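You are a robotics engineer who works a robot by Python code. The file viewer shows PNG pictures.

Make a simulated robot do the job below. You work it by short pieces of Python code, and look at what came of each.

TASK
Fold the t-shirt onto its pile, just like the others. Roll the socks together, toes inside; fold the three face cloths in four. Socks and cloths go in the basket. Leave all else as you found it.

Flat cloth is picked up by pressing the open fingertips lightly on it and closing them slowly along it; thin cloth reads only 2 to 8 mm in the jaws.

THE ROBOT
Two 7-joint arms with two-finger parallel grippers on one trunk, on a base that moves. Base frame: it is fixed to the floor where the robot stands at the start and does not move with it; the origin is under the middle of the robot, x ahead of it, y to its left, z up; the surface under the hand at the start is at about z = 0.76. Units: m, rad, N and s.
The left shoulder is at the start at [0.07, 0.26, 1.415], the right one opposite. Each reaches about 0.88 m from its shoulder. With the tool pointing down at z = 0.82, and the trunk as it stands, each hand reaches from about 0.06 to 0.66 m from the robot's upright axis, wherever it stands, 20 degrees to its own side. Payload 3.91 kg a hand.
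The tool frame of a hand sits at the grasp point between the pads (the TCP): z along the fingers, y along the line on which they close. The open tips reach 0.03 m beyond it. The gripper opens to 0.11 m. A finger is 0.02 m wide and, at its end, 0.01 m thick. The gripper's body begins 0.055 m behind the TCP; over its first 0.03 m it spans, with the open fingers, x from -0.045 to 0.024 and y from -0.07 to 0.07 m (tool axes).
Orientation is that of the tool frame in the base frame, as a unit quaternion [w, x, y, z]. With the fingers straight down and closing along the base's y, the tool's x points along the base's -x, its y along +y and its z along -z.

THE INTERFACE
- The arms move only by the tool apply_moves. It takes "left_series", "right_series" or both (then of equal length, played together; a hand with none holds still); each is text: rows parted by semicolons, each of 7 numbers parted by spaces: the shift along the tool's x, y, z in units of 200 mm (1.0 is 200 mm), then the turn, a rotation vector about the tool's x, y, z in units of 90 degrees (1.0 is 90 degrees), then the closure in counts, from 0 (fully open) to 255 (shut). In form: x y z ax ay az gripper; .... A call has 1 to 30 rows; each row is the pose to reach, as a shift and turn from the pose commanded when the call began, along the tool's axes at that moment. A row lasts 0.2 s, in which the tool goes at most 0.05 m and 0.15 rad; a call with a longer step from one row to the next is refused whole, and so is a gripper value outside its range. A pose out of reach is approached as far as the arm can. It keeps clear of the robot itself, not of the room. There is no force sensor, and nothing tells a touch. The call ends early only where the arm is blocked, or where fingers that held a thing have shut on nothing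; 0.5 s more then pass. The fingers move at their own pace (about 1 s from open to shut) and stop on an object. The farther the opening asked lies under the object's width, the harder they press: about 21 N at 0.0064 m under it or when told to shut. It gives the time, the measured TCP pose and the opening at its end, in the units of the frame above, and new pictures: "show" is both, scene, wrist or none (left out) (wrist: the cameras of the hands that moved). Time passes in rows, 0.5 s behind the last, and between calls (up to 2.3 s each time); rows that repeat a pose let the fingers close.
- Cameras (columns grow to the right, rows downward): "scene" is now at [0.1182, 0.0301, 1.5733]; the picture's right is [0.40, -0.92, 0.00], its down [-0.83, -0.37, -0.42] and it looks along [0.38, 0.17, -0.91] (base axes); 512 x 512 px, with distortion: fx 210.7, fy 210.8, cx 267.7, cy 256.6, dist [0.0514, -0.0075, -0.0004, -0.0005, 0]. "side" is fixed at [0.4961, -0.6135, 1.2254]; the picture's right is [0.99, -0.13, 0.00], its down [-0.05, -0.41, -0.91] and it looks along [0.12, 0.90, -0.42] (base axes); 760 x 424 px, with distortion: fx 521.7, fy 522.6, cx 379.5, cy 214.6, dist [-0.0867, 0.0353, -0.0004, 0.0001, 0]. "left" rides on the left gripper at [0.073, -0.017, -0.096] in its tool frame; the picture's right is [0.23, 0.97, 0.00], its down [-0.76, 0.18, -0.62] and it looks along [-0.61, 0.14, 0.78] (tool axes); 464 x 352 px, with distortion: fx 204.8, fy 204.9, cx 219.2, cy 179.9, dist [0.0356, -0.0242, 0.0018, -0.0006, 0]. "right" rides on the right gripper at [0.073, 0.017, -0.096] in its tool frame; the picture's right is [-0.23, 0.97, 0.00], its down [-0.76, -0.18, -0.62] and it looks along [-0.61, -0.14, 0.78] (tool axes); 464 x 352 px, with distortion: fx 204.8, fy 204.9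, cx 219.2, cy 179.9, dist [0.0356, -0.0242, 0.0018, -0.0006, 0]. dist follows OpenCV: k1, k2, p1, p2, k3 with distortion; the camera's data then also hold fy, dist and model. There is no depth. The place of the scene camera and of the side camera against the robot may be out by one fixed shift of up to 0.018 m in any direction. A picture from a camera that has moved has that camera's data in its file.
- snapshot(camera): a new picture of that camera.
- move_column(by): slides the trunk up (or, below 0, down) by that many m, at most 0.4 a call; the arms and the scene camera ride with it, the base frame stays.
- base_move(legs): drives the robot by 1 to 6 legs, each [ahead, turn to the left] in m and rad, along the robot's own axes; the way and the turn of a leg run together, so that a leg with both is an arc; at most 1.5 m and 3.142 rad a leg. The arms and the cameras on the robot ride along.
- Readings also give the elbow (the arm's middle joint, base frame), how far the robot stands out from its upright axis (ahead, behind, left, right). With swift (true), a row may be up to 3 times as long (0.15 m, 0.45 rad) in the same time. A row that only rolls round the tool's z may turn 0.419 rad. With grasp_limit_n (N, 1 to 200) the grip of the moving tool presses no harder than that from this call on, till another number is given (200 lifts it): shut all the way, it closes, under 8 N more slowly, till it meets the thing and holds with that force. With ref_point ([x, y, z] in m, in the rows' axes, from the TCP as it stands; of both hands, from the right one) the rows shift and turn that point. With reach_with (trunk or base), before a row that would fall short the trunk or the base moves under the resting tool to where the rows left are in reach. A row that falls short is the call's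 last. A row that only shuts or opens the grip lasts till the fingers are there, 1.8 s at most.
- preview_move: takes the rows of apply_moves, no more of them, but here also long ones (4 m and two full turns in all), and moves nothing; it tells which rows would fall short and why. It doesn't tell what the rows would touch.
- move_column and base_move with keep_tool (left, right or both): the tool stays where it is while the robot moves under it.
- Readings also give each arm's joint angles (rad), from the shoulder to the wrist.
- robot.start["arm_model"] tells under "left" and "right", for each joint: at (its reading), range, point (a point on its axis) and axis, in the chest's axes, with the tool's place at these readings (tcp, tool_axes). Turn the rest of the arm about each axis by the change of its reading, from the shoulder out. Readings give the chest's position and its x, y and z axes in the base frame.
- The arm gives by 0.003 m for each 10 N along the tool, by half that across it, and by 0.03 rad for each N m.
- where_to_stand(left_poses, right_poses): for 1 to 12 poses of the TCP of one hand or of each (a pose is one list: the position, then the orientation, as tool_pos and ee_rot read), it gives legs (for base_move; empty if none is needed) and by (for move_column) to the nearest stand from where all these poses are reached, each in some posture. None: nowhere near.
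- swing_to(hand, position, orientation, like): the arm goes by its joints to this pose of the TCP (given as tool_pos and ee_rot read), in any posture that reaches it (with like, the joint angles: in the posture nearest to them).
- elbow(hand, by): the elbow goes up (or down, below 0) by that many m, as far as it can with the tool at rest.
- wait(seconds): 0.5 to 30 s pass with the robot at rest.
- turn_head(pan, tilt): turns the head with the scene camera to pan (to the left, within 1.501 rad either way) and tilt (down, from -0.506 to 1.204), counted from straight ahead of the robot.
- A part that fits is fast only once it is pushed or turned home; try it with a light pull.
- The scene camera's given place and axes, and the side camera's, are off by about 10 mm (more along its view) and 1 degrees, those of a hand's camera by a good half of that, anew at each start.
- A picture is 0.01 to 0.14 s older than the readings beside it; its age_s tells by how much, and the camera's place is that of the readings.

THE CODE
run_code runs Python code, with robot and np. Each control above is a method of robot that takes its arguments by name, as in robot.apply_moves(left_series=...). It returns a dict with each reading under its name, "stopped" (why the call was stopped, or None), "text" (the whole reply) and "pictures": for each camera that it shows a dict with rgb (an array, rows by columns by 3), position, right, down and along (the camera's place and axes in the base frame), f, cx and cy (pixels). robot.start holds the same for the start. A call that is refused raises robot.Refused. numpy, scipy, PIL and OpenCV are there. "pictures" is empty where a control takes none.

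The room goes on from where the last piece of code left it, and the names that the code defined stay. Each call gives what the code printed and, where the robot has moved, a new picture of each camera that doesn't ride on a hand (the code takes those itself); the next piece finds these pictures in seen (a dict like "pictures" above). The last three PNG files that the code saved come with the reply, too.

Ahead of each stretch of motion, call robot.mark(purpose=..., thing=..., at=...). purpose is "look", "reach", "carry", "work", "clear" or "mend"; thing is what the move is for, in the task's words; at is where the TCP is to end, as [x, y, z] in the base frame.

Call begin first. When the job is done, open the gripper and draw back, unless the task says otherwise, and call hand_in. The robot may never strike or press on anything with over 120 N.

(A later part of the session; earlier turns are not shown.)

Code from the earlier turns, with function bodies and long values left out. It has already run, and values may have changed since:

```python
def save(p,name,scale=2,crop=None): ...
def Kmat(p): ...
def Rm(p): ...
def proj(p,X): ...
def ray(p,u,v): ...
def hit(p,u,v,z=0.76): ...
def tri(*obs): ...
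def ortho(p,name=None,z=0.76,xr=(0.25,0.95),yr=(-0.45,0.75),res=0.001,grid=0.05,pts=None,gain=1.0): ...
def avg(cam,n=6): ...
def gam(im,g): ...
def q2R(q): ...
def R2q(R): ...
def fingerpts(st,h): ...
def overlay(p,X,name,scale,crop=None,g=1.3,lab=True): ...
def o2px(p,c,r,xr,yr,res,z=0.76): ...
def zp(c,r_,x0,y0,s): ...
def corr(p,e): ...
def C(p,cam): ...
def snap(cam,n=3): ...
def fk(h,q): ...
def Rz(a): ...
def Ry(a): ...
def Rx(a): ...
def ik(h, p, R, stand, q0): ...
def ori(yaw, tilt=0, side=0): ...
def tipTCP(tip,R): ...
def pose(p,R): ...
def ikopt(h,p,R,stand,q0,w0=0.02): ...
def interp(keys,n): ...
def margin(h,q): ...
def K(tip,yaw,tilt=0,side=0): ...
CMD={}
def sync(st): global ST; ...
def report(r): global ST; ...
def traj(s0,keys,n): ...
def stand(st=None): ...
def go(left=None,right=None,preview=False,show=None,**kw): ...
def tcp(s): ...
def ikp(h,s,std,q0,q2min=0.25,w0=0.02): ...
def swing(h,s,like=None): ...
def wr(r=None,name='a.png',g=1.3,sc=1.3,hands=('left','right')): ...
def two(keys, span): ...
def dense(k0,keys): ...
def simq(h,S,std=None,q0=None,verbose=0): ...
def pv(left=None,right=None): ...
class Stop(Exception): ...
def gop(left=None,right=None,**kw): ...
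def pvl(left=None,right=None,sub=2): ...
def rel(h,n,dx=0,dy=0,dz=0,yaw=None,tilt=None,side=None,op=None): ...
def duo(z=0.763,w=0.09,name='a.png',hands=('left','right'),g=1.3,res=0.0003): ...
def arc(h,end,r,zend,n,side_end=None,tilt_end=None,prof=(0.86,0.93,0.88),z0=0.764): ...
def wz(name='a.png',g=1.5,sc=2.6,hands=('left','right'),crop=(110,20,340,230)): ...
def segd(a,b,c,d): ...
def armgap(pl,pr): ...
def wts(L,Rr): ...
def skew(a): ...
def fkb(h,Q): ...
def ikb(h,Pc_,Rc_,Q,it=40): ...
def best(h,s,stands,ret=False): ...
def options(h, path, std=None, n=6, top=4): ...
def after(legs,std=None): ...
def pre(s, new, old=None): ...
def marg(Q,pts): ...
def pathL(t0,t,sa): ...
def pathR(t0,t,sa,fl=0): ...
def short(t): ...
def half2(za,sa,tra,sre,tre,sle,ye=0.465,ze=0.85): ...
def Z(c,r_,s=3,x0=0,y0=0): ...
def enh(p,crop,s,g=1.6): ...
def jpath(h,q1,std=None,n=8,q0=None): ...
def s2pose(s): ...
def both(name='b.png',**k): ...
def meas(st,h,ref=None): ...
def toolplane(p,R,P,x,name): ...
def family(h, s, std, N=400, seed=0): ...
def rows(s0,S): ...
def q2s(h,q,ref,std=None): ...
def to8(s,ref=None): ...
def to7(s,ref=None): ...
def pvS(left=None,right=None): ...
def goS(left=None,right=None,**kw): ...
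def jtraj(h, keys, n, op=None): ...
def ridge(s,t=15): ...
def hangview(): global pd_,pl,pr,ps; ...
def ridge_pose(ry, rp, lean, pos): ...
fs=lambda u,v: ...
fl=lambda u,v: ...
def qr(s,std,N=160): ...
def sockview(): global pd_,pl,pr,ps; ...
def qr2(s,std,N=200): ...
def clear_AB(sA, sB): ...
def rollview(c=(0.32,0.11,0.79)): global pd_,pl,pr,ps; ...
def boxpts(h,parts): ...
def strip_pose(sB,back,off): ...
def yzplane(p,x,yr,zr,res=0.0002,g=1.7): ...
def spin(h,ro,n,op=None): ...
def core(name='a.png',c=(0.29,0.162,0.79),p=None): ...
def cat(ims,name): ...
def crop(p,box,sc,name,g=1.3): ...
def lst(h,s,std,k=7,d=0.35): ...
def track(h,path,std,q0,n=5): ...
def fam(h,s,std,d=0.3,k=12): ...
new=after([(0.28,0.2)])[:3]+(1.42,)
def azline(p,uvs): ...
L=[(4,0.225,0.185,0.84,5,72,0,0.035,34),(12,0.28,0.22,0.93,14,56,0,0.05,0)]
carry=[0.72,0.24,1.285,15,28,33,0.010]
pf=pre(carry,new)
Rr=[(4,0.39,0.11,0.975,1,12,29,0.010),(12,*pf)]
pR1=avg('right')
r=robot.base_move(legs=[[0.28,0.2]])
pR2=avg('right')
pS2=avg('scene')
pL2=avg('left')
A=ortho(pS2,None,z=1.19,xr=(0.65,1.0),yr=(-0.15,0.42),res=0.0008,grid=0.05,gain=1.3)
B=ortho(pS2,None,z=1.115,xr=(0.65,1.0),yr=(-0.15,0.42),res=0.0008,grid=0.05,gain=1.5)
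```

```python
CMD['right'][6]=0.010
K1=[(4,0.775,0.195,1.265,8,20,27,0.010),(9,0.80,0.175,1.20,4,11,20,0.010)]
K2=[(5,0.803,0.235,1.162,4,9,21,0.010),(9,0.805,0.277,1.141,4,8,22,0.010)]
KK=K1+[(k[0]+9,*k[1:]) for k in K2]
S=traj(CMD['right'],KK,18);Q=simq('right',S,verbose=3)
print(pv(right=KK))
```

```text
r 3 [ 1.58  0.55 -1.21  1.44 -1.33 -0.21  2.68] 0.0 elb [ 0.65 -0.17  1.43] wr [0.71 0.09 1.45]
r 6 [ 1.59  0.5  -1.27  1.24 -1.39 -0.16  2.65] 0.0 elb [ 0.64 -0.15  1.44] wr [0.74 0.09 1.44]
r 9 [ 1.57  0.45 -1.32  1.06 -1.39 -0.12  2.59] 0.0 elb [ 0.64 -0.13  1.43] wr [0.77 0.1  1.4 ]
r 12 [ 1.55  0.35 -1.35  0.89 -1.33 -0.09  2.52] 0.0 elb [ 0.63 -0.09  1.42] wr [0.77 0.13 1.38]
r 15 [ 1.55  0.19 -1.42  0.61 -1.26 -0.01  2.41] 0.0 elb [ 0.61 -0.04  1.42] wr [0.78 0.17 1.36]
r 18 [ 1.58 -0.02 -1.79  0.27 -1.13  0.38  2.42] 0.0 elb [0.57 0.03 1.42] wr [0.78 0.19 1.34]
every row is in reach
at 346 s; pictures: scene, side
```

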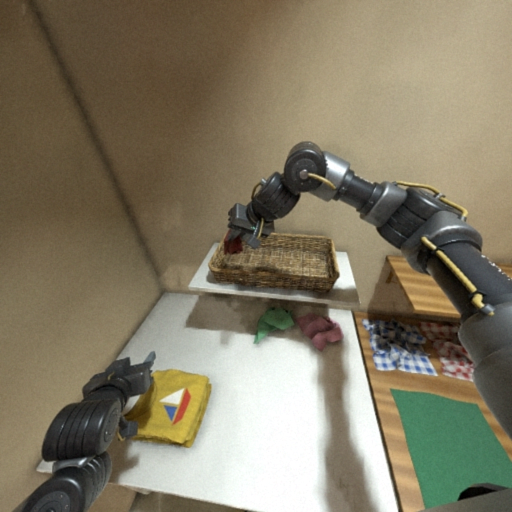

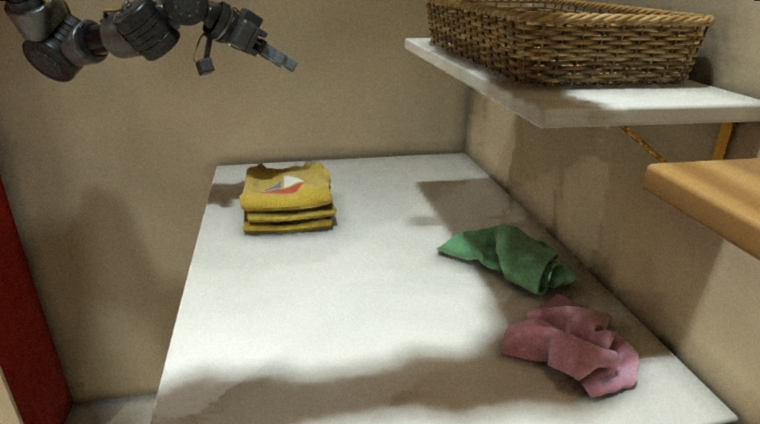

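```python
K1=[(4,0.770,0.195,1.265,8,20,27,0.010),(9,0.785,0.18,1.20,4,11,20,0.010)]
robot.mark(purpose='carry',thing='rolled socks (into the basket)',at=tcp([0.788,0.277,1.141,4,10,22,0.01]))
r=gop(right=K1);print(r['right_opening'])
pR3=avg('right');pS3=avg('scene')
crop(pR3,(0,0,464,260),3,'a.png');crop(pS3,(190,200,350,310),8,'b.png')
A=ortho(pR3,None,z=1.117,xr=(0.68,0.96),yr=(0.08,0.38),res=0.0005,grid=0.02,gain=1.5)
B=ortho(pR2,None,z=1.117,xr=(0.68,0.96),yr=(0.08,0.38),res=0.0005,grid=0.02,gain=1.5)
cat([A,B],'c.png')
```

```text
t 348.5 stopped: None base [0.0715, -0.0114, 0.547] chest z 1.4185
  left tip [ 0.4538  0.4218  1.0574 24.8523 55.914   0.      0.0491  0.0198] err mm [ 0.7  0.6 -0.6] q [ 0.33  0.48 -0.99  2.13  0.8  -1.21  0.18] elb [0.027, 0.447, 1.096]
  right tip [ 0.7855  0.1807  1.1997  3.9312 10.9356 19.7596  0.0138] err mm [ 0.5  0.7 -0.3] q [ 1.62  0.46 -1.44  1.17 -1.34 -0.06  2.71] elb [0.642, -0.133, 1.439]
0.0138
at 349 s; pictures: scene, side, a.png, b.png, c.png
```

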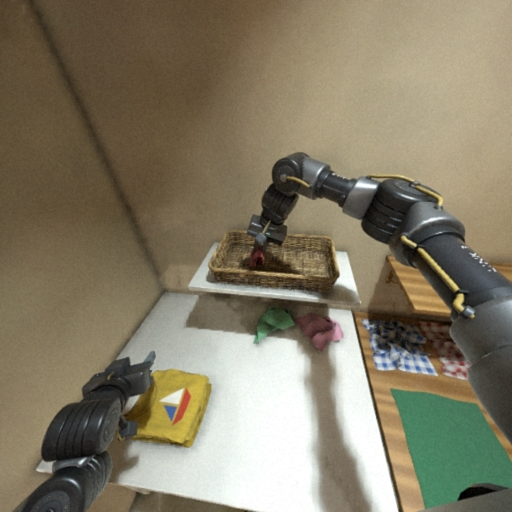

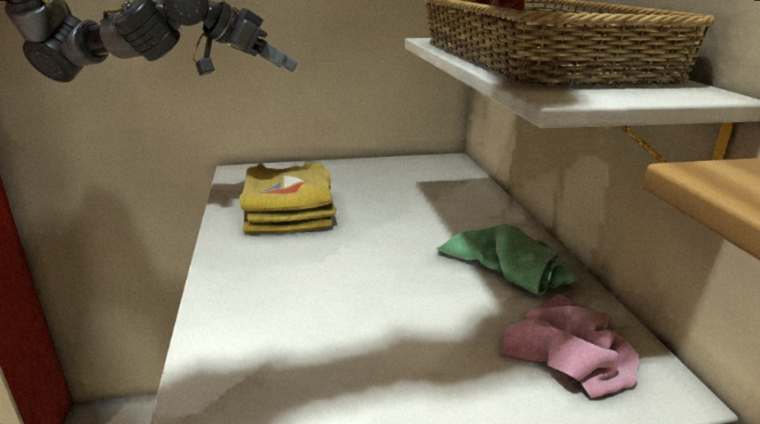

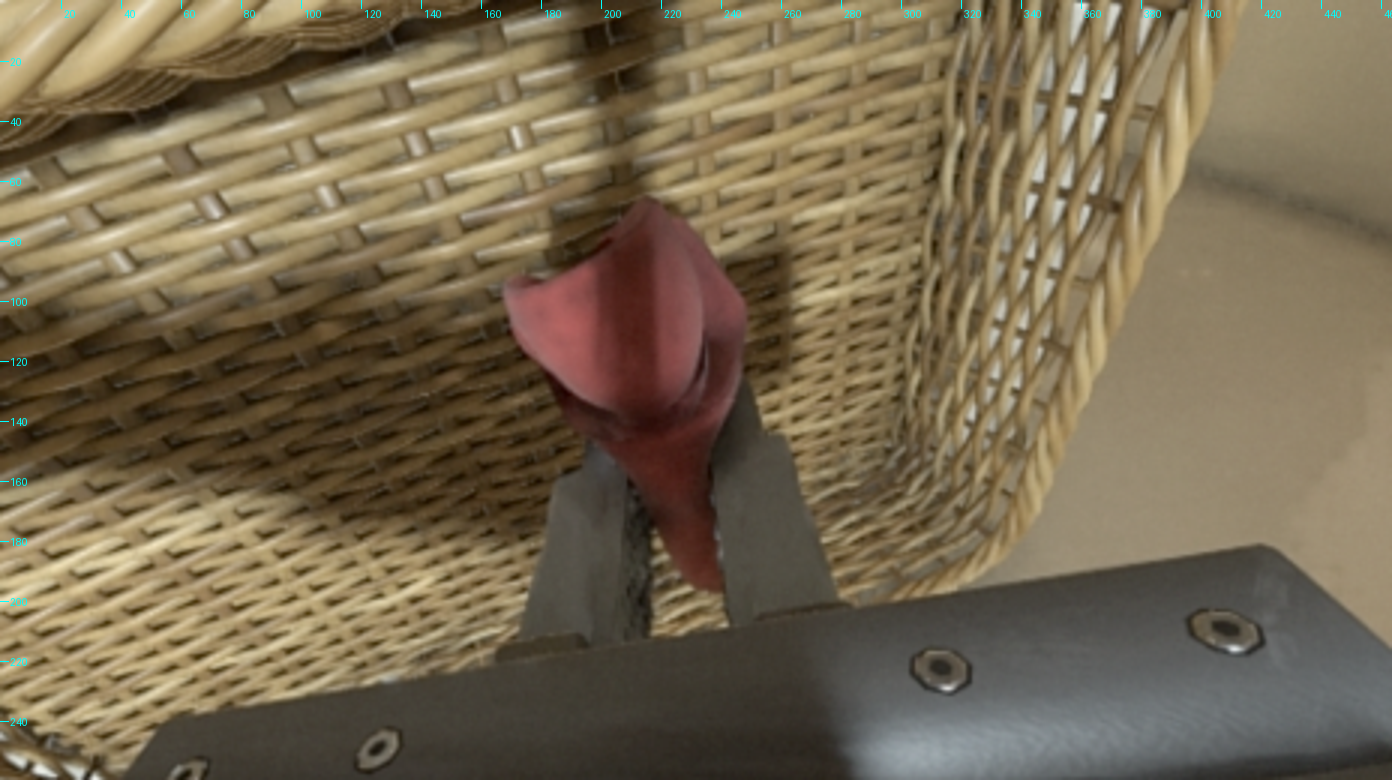

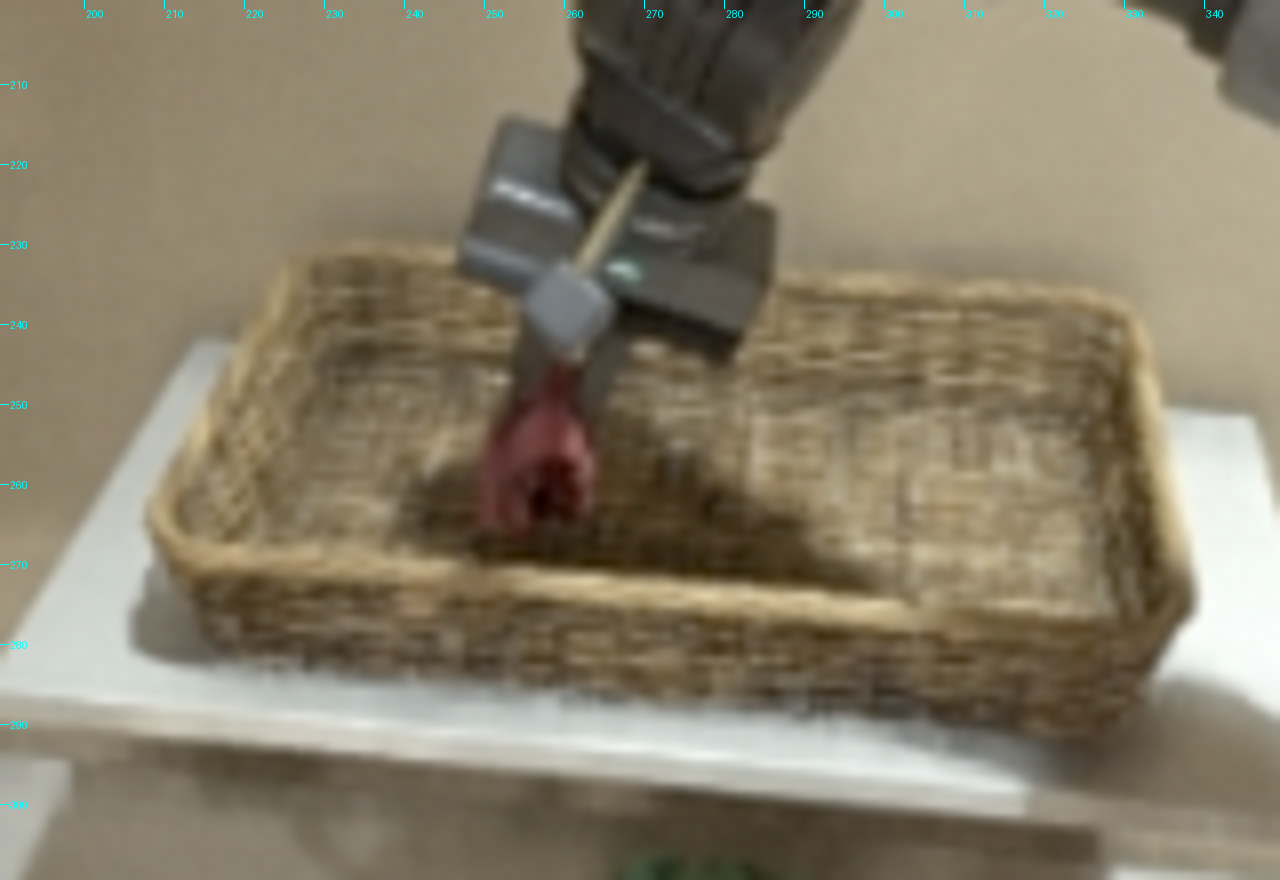

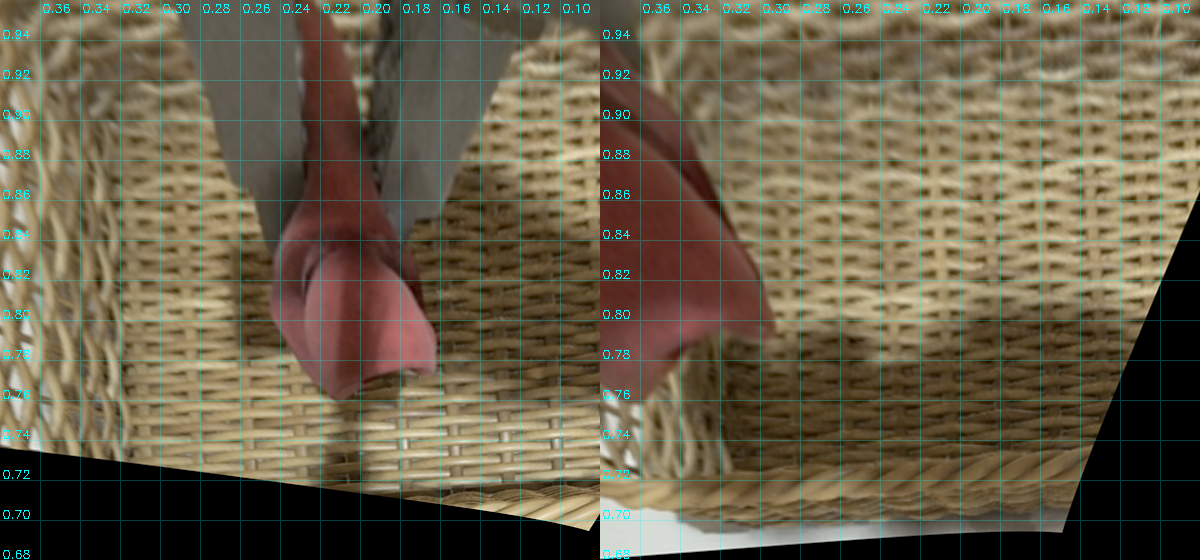

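```python
K2=[(2,0.786,0.198,1.186,4,10.5,19,0.010),(6,0.787,0.248,1.158,4,10,20,0.010),(10,0.788,0.280,1.142,4,10,21,0.010)]
S=traj(CMD['right'],K2,10);Q=simq('right',S,verbose=5)
r=gop(right=K2);print(r['right_opening'])
pR4=avg('right');pS3=avg('scene')
crop(pR4,(60,0,400,260),4,'a.png');crop(pS3,(190,200,350,310),8,'b.png')
```

```text
r 5 [ 1.58  0.29 -1.5   0.9  -1.25 -0.02  2.62] 0.0 elb [ 0.63 -0.07  1.43] wr [0.76 0.16 1.37]
r 10 [ 1.56  0.13 -1.56  0.64 -1.17  0.05  2.53] 0.0 elb [ 0.6  -0.01  1.42] wr [0.76 0.2  1.34]
t 350.9 stopped: None base [0.0715, -0.0114, 0.547] chest z 1.4185
  left tip [ 0.4537  0.4219  1.0575 24.8523 55.914   0.      0.0491  0.0198] err mm [ 0.6  0.7 -0.5] q [ 0.33  0.48 -0.99  2.13  0.8  -1.21  0.18] elb [0.027, 0.447, 1.096]
  right tip [ 0.7885  0.2803  1.1417  4.003   9.9566 20.9399  0.0138] err mm [ 0.5  0.3 -0.3] q [ 1.56  0.13 -1.54  0.62 -1.18  0.04  2.51] elb [0.601, -0.012, 1.415]
0.0138
at 351 s; pictures: scene, side, a.png, b.png
```

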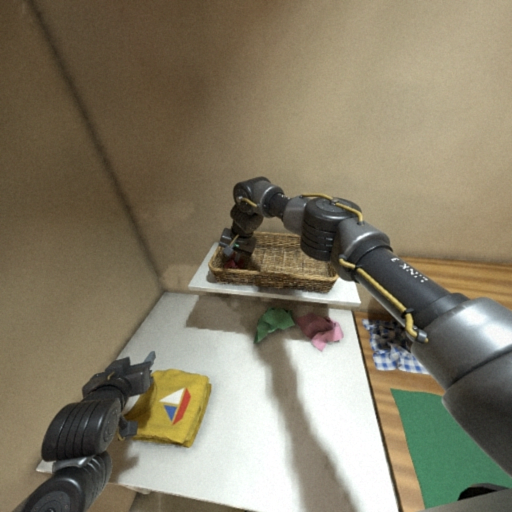

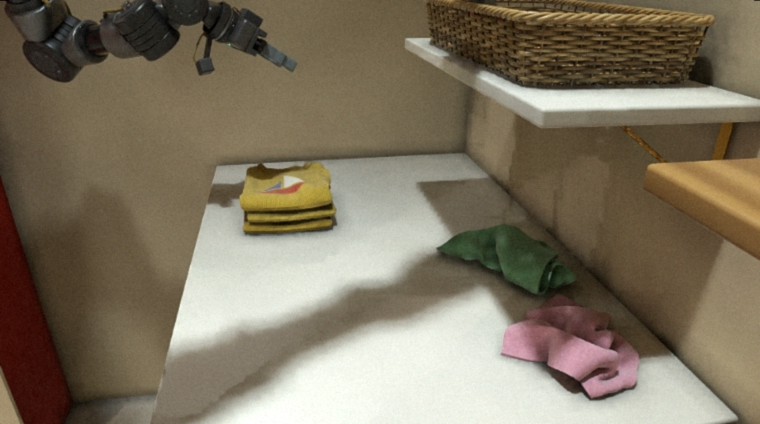

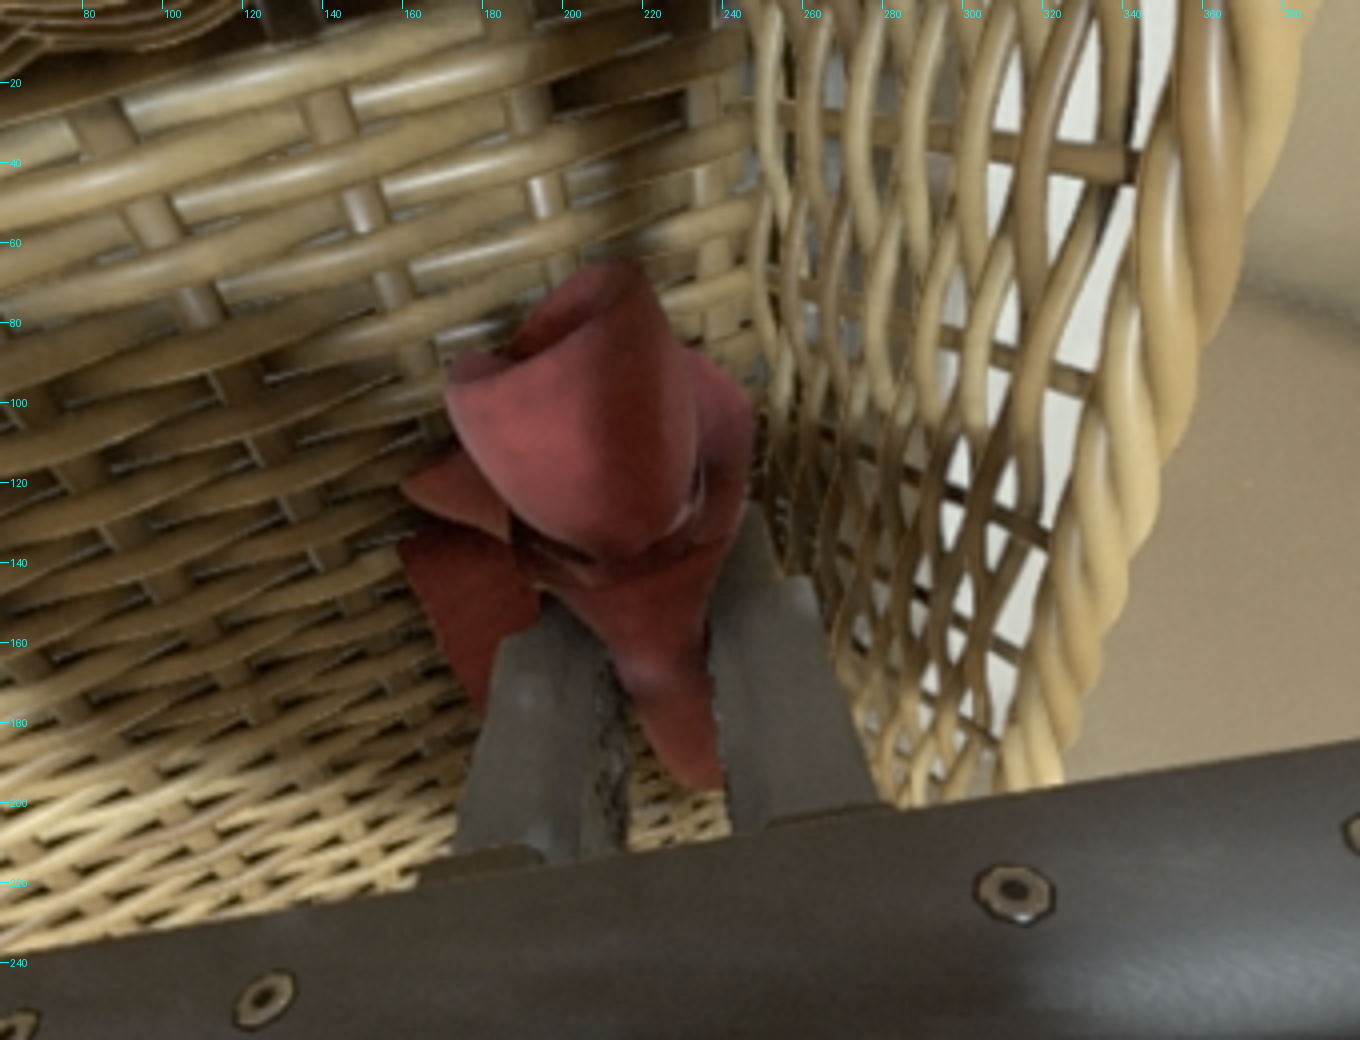

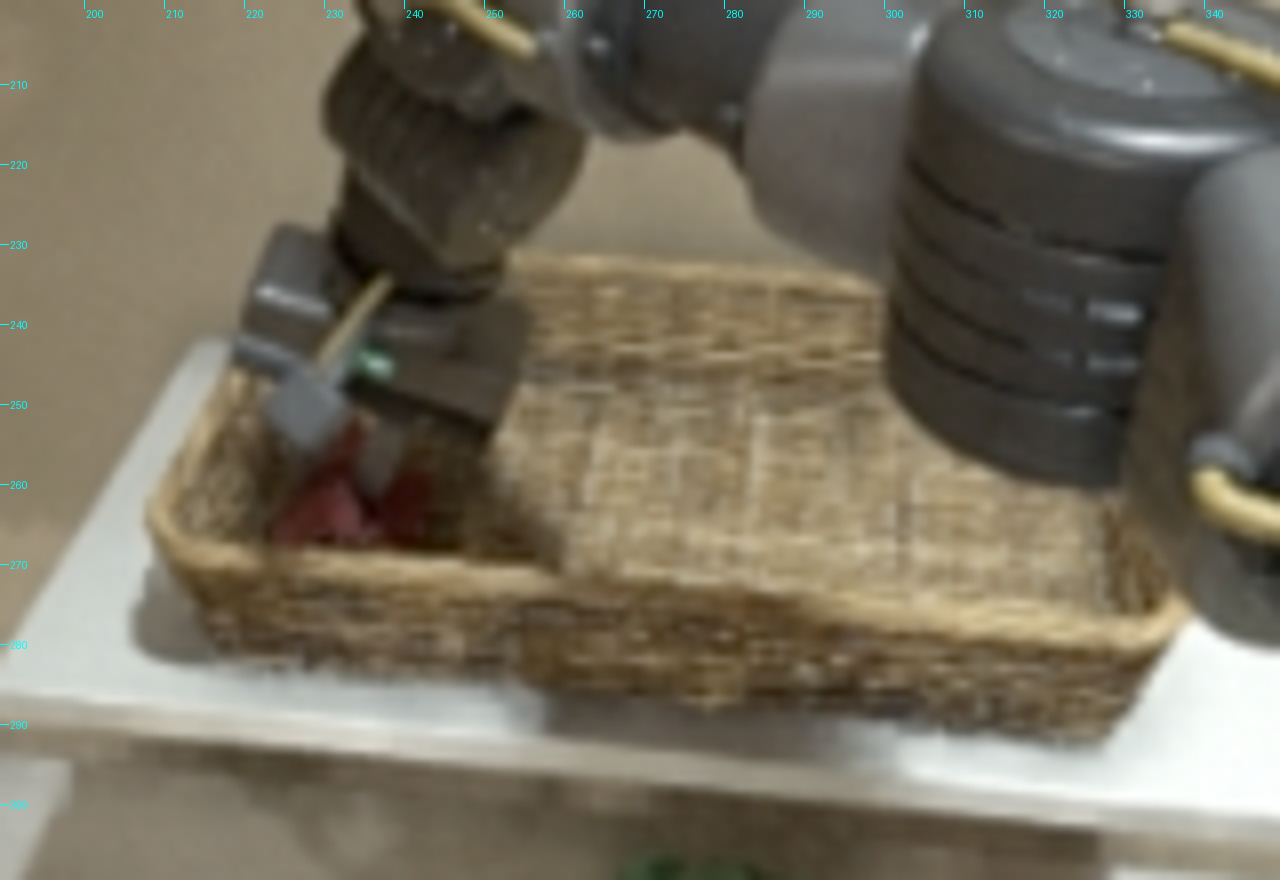

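```python
robot.mark(purpose='clear',thing='rolled socks in the basket',at=tcp([0.775,0.25,1.22,4,14,24,0.06]))
K3=[(2,0.788,0.281,1.141,4,10,21,0.018),(6,0.788,0.280,1.142,4,10,21,0.038),(9,0.788,0.273,1.146,4,10,21,0.060)]
r=gop(right=K3);print(r['right_opening'])
pR4=avg('right');pS3=avg('scene')
crop(pR4,(60,0,400,260),4,'a.png');crop(pS3,(200,220,280,290),12,'b.png')
```

```text
t 353.7 stopped: None base [0.0715, -0.0114, 0.547] chest z 1.4185
  left tip [ 0.4537  0.4218  1.0575 24.8523 55.914   0.      0.0491  0.0198] err mm [ 0.6  0.6 -0.5] q [ 0.33  0.48 -0.99  2.13  0.8  -1.21  0.18] elb [0.027, 0.447, 1.096]
  right tip [ 0.7884  0.2738  1.1455  4.003   9.9566 20.9399  0.06  ] err mm [ 0.4  0.8 -0.5] q [ 1.56  0.16 -1.52  0.67 -1.2   0.02  2.52] elb [0.606, -0.022, 1.416]
0.06
at 354 s; pictures: scene, side, a.png, b.png
```

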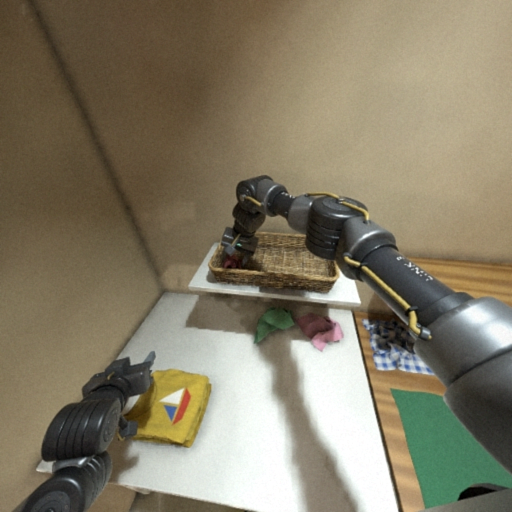

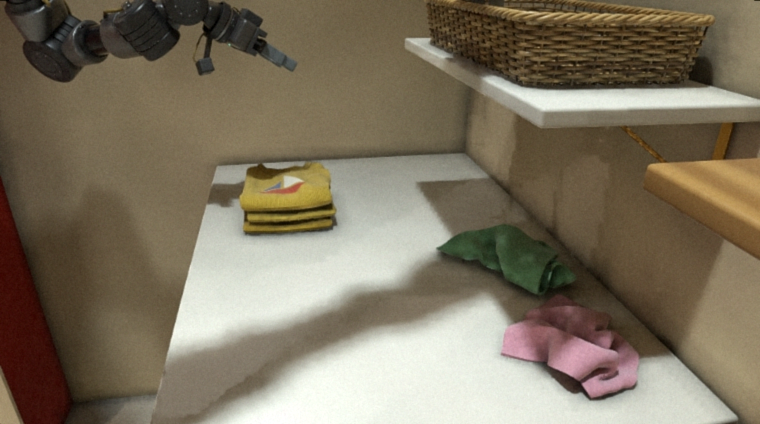

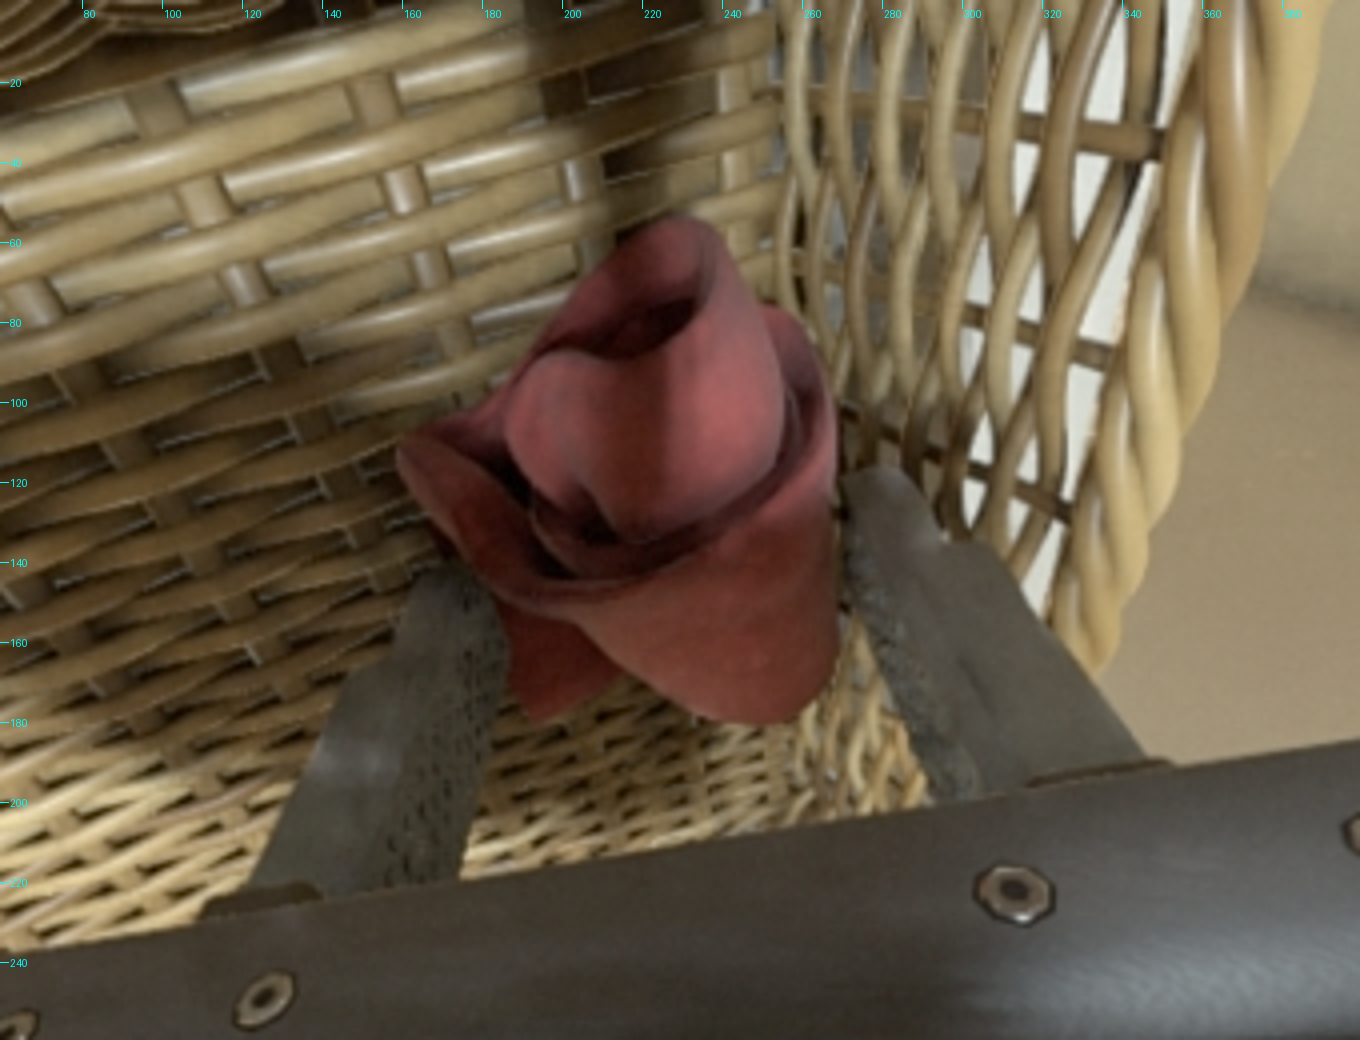

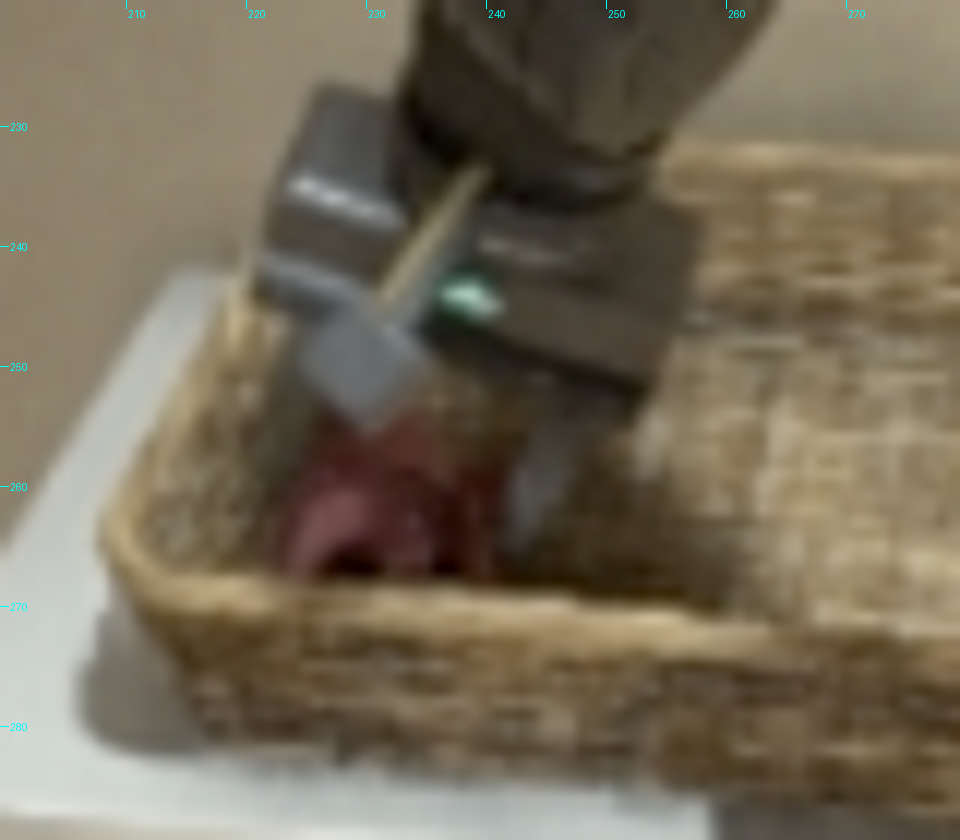

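```python
new=after([(0.0,-0.487)]);print(np.round(new,3))
for z in (1.42,1.35,1.30):
    st=[new[:3]+(z,)]
    print(z,'green',best('left',[0.715,0.185,0.762,-20,30,0,0.04],st),'pink',best('right',[0.74,-0.095,0.762,0,30,0,0.04],st),
      'near',best('left',[0.36,0.13,0.762,0,25,0,0.0],st),best('left',[0.36,0.13,0.762,-90,0,25,0.0],st),best('right',[0.36,-0.13,0.762,90,0,-25,0.0],st),
      'high',best('left',[0.48,0.05,1.12,-40,60,0,0.0],st),'basket',best('right',[0.81,0.05,1.13,3,15,25,0.0],st),best('right',[0.80,0.0,1.29,3,25,35,0.0],st),best('left',[0.81,0.0,1.13,3,15,-25,0.0],st),best('left',[0.80,0.1,1.29,3,25,-35,0.0],st))
A=ortho(pR1,None,z=0.775,xr=(0.65,1.0),yr=(-0.22,0.26),res=0.0006,grid=0.05,gain=1.5)
B=ortho(pS3,None,z=0.775,xr=(0.65,1.0),yr=(-0.22,0.26),res=0.0006,grid=0.05,gain=1.5)
cat([A,B],'a.png');pD=avg('side');crop(pD,(420,200,660,410),6,'b.png',1.6)
```

```text
[ 0.073 -0.009  0.06   1.418]
1.42 green [0.3534] pink [0.1819] near [0.048] [0.0477] [-0.0147] high [0.0439] basket [0.1529] [0.4511] [0.0892] [0.4738]
1.35 green [0.7401] pink [0.5795] near [0.048] [0.0477] [-0.0148] high [-0.245] basket [0.126] [0.4156] [0.0775] [0.4783]
1.3 green [0.8113] pink [0.6411] near [0.048] [0.0477] [-0.015] high [-0.2704] basket [0.0972] [0.1179] [0.0865] [0.2258]
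at 354 s; pictures: a.png, b.png
```

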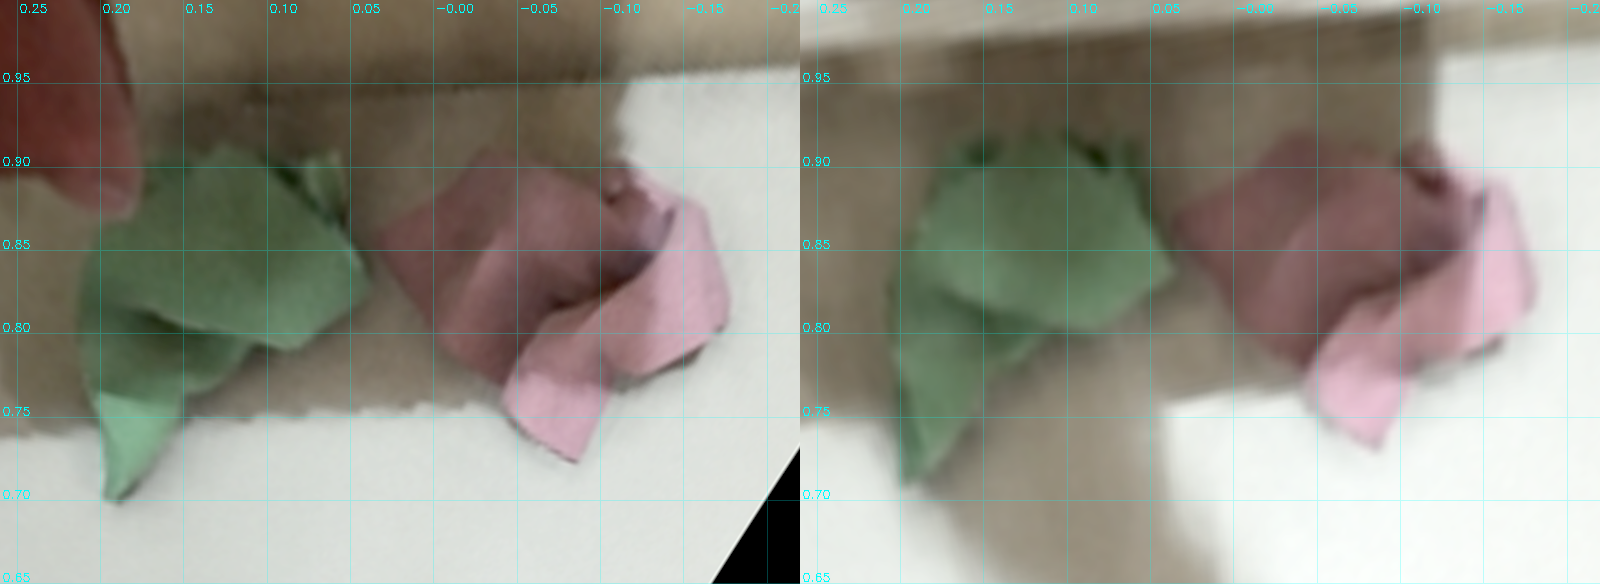

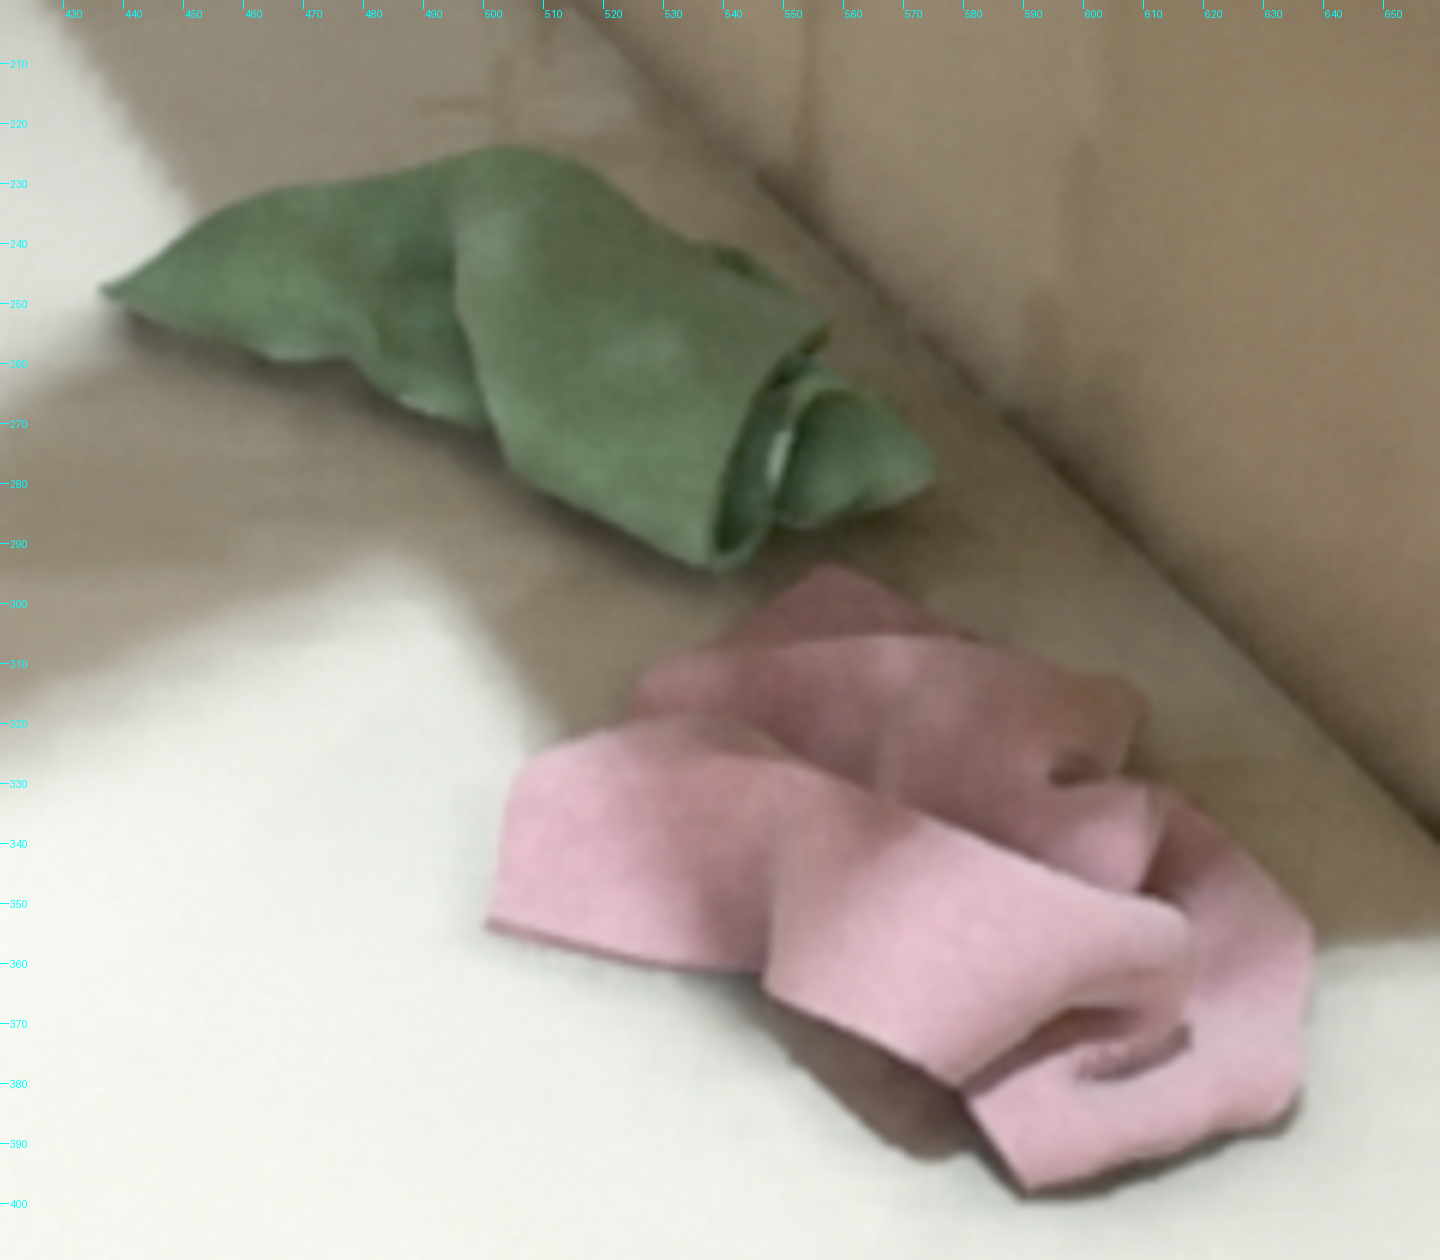

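```python
sts=[(x,-0.03,0.06,z) for z in(1.42,1.36) for x in(-0.03,0.0,0.03)]
T={'green':('left',[0.715,0.185,0.762,-20,30,0,0.04]),'pink':('right',[0.74,-0.095,0.762,0,30,0,0.04]),
'nearL':('left',[0.40,0.13,0.762,0,25,0,0.0]),'nearL90':('left',[0.40,0.13,0.762,-90,0,25,0.0]),'hiL':('left',[0.42,0.13,1.04,0,45,0,0.0]),'hiL90':('left',[0.42,0.13,1.04,-90,15,35,0.0]),
'high':('left',[0.50,0.05,1.14,-40,65,0,0.0]),'bR':('right',[0.80,0.0,1.13,3,15,25,0.0]),'bR2':('right',[0.80,-0.02,1.13,3,25,15,0.0]),'bRup':('right',[0.80,0.0,1.29,3,25,35,0.0]),'bL':('left',[0.80,0.10,1.13,3,20,-20,0.0]),'bLup':('left',[0.80,0.2,1.29,3,30,-25,0.0])}
for k,(h,s) in T.items(): print(k,np.round(best(h,s,sts),2))
```

```text
green [-0.26 -0.24 -0.21 -0.22 -0.03  0.41]
pink [-0.27 -0.25 -0.23 -0.24 -0.22  0.2 ]
nearL [0.62 0.5  0.38 0.62 0.5  0.38]
nearL90 [0.62 0.5  0.38 0.62 0.5  0.38]
hiL [ 0.22  0.15  0.09  0.1   0.02 -0.22]
hiL90 [ 0.22  0.14  0.06  0.11  0.02 -0.23]
high [0.34 0.25 0.16 0.25 0.15 0.06]
bR [-0.24 -0.21  0.06 -0.23 -0.2   0.08]
bR2 [-0.2   0.19  0.35  0.02  0.2   0.26]
bRup [-0.2   0.08  0.35 -0.21  0.08  0.37]
bL [-0.22  0.16  0.28 -0.21  0.19  0.29]
bLup [0.32 0.31 0.44 0.26 0.34 0.56]
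at 354 s; pictures: none, as the robot has not moved
```

```python
new=after([(-0.04,-0.487)])[:3]+(1.38,);print(np.round(new,3))
T['green']=('left',[0.715,0.185,0.762,-10,33,0,0.04]);T['pink']=('right',[0.74,-0.085,0.762,0,33,0,0.04])
for k,(h,s) in T.items(): print(k,np.round(best(h,s,[new]),2),end='; ')
print()
readyR=[0.42,-0.22,0.98,25,55,10,0.05];pR=pre(readyR,new);print(np.round(pR,3))
readyL=[0.56,0.19,0.90,-3,45,0,0.05];pL=pre(readyL,new);print(np.round(pL,3))
lst('right',readyR,new)
CMD['left']=to7(CMD['left']);print(CMD)
Rr=[(3,0.786,0.268,1.185,4,11,22,0.062),(6,0.765,0.235,1.25,8,20,28,0.06),(11,0.64,0.14,1.24,22,38,28,0.055),(17,0.54,0.05,1.10,42,50,17,0.05),(21,*pR)]
L=[(5,*CMD['left']),(21,*pL)]
S=traj(CMD['right'],Rr,21);Q=simq('right',S,verbose=3)
S=traj(CMD['left'],L,21);Q=simq('left',S,verbose=7)
print(pv(L,Rr))
```

```text
[ 0.035 -0.021  0.06   1.38 ]
green [0.42]; pink [0.09]; nearL [0.36]; nearL90 [0.36]; hiL [0.]; hiL90 [-0.21]; high [0.08]; bR [0.11]; bR2 [0.26]; bRup [0.41]; bL [0.27]; bLup [0.53]; 
[ 0.506 -0.005  1.019 52.903 55.    10.     0.05 ]
[ 0.438  0.423  0.939 24.903 45.     0.     0.05 ]
   0.14 [-0.31  0.95 -0.53  2.38 -0.05 -0.62  0.78] elb [ 0.09 -0.58  1.15] wr [ 0.28 -0.33  1.1 ]
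   0.14 [ 0.02  1.11 -1.09  2.38  0.33 -0.62  0.75] elb [ 0.16 -0.6   1.19] wr [ 0.28 -0.33  1.1 ]
   0.13 [-0.45  0.55  0.03  2.38 -0.7  -0.61  0.84] elb [ 0.02 -0.48  1.08] wr [ 0.28 -0.33  1.1 ]
   0.13 [ 0.59  1.13 -1.88  2.38  0.71 -0.61  0.72] elb [ 0.24 -0.6   1.22] wr [ 0.28 -0.33  1.1 ]
   0.0 [ 1.03  0.96 -2.57  2.39  1.14 -0.59  0.69] elb [ 0.32 -0.57  1.24] wr [ 0.28 -0.33  1.1 ]
{'left': array([ 0.4531,  0.4212,  1.058 , 24.8171, 55.914 ,  0.0292,  0.05  ]), 'right': array([ 0.788,  0.273,  1.146,  4.   , 10.   , 21.   ,  0.06 ])}
r 3 [ 1.6   0.22 -1.47  0.8  -1.24 -0.02  2.58] 0.0 elb [ 0.62 -0.04  1.43] wr [0.75 0.18 1.39]
r 6 [ 1.62  0.47 -1.35  1.33 -1.24 -0.17  2.71] 0.0 elb [ 0.64 -0.14  1.44] wr [0.71 0.12 1.43]
r 9 [ 1.56  0.68 -1.32  1.92 -1.23 -0.38  2.84] 0.0 elb [ 0.65 -0.22  1.42] wr [0.62 0.05 1.41]
r 12 [ 1.48  0.85 -1.32  2.34 -1.19 -0.55  2.84] 0.0 elb [ 0.64 -0.28  1.4 ] wr [ 0.55 -0.02  1.38]
r 15 [ 1.86  0.83 -2.5   2.49 -0.   -0.91  2.15] 0.002 elb [ 0.63 -0.29  1.47] wr [ 0.49 -0.07  1.29]
r 18 [ 0.71  1.13 -1.62  2.49  0.26 -0.89  1.14] 0.0 elb [ 0.54 -0.41  1.27] wr [ 0.45 -0.12  1.21]
r 21 [ 0.39  1.15 -1.59  2.38  0.57 -0.62  0.73] 0.0 elb [ 0.5  -0.44  1.25] wr [ 0.43 -0.17  1.14]
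l 7 [ 0.32  0.49 -0.98  2.13  0.77 -1.21  0.21] 0.0 elb [0.02 0.45 1.1 ] wr [0.29 0.35 1.18]
l 14 [ 0.23  0.49 -0.85  2.02  0.39 -1.16  0.49] 0.0 elb [0.   0.43 1.09] wr [0.29 0.35 1.13]
l 21 [ 0.18  0.46 -0.77  1.9   0.19 -1.1   0.61] 0.0 elb [-0.01  0.42  1.08] wr [0.3  0.36 1.09]
every row is in reach
at 354 s; pictures: scene, side
```

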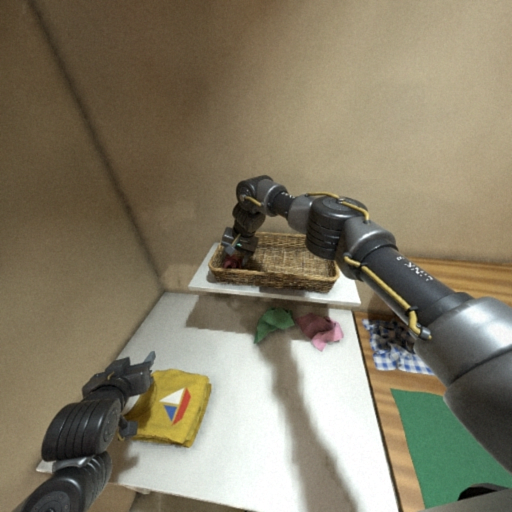

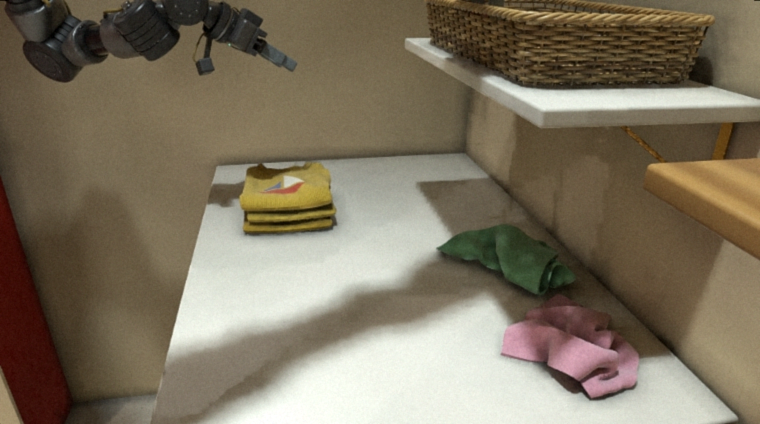

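```python
Rr=[(3,0.786,0.268,1.185,4,11,22,0.062),(6,0.765,0.24,1.245,8,20,27,0.06),(9,0.715,0.20,1.26,18,30,28,0.055)]
L=[(9,*pL)]
robot.mark(purpose='clear',thing='rolled socks in the basket',at=tcp(Rr[-1][1:]))
r=gop(L,Rr)
pR5=avg('right');pS5=avg('scene')
crop(pR5,(100,0,360,200),5,'a.png');crop(pS5,(200,220,280,290),12,'b.png')
```

```text
t 356.4 stopped: None base [0.0715, -0.0114, 0.547] chest z 1.4195
  left tip [ 0.4384  0.4232  0.9375 24.8548 44.7799  0.0029  0.0491] err mm [ 0.2  0.3 -1. ] q [ 0.18  0.46 -0.78  1.89  0.19 -1.1   0.61] elb [-0.006, 0.419, 1.08]
  right tip [ 0.7152  0.2007  1.2594 17.8085 30.0192 28.0359  0.0559] err mm [ 0.2  0.7 -0.6] q [ 1.6   0.64 -1.35  1.76 -1.19 -0.28  2.72] elb [0.647, -0.2, 1.436]
at 356 s; pictures: scene, side, a.png, b.png
```

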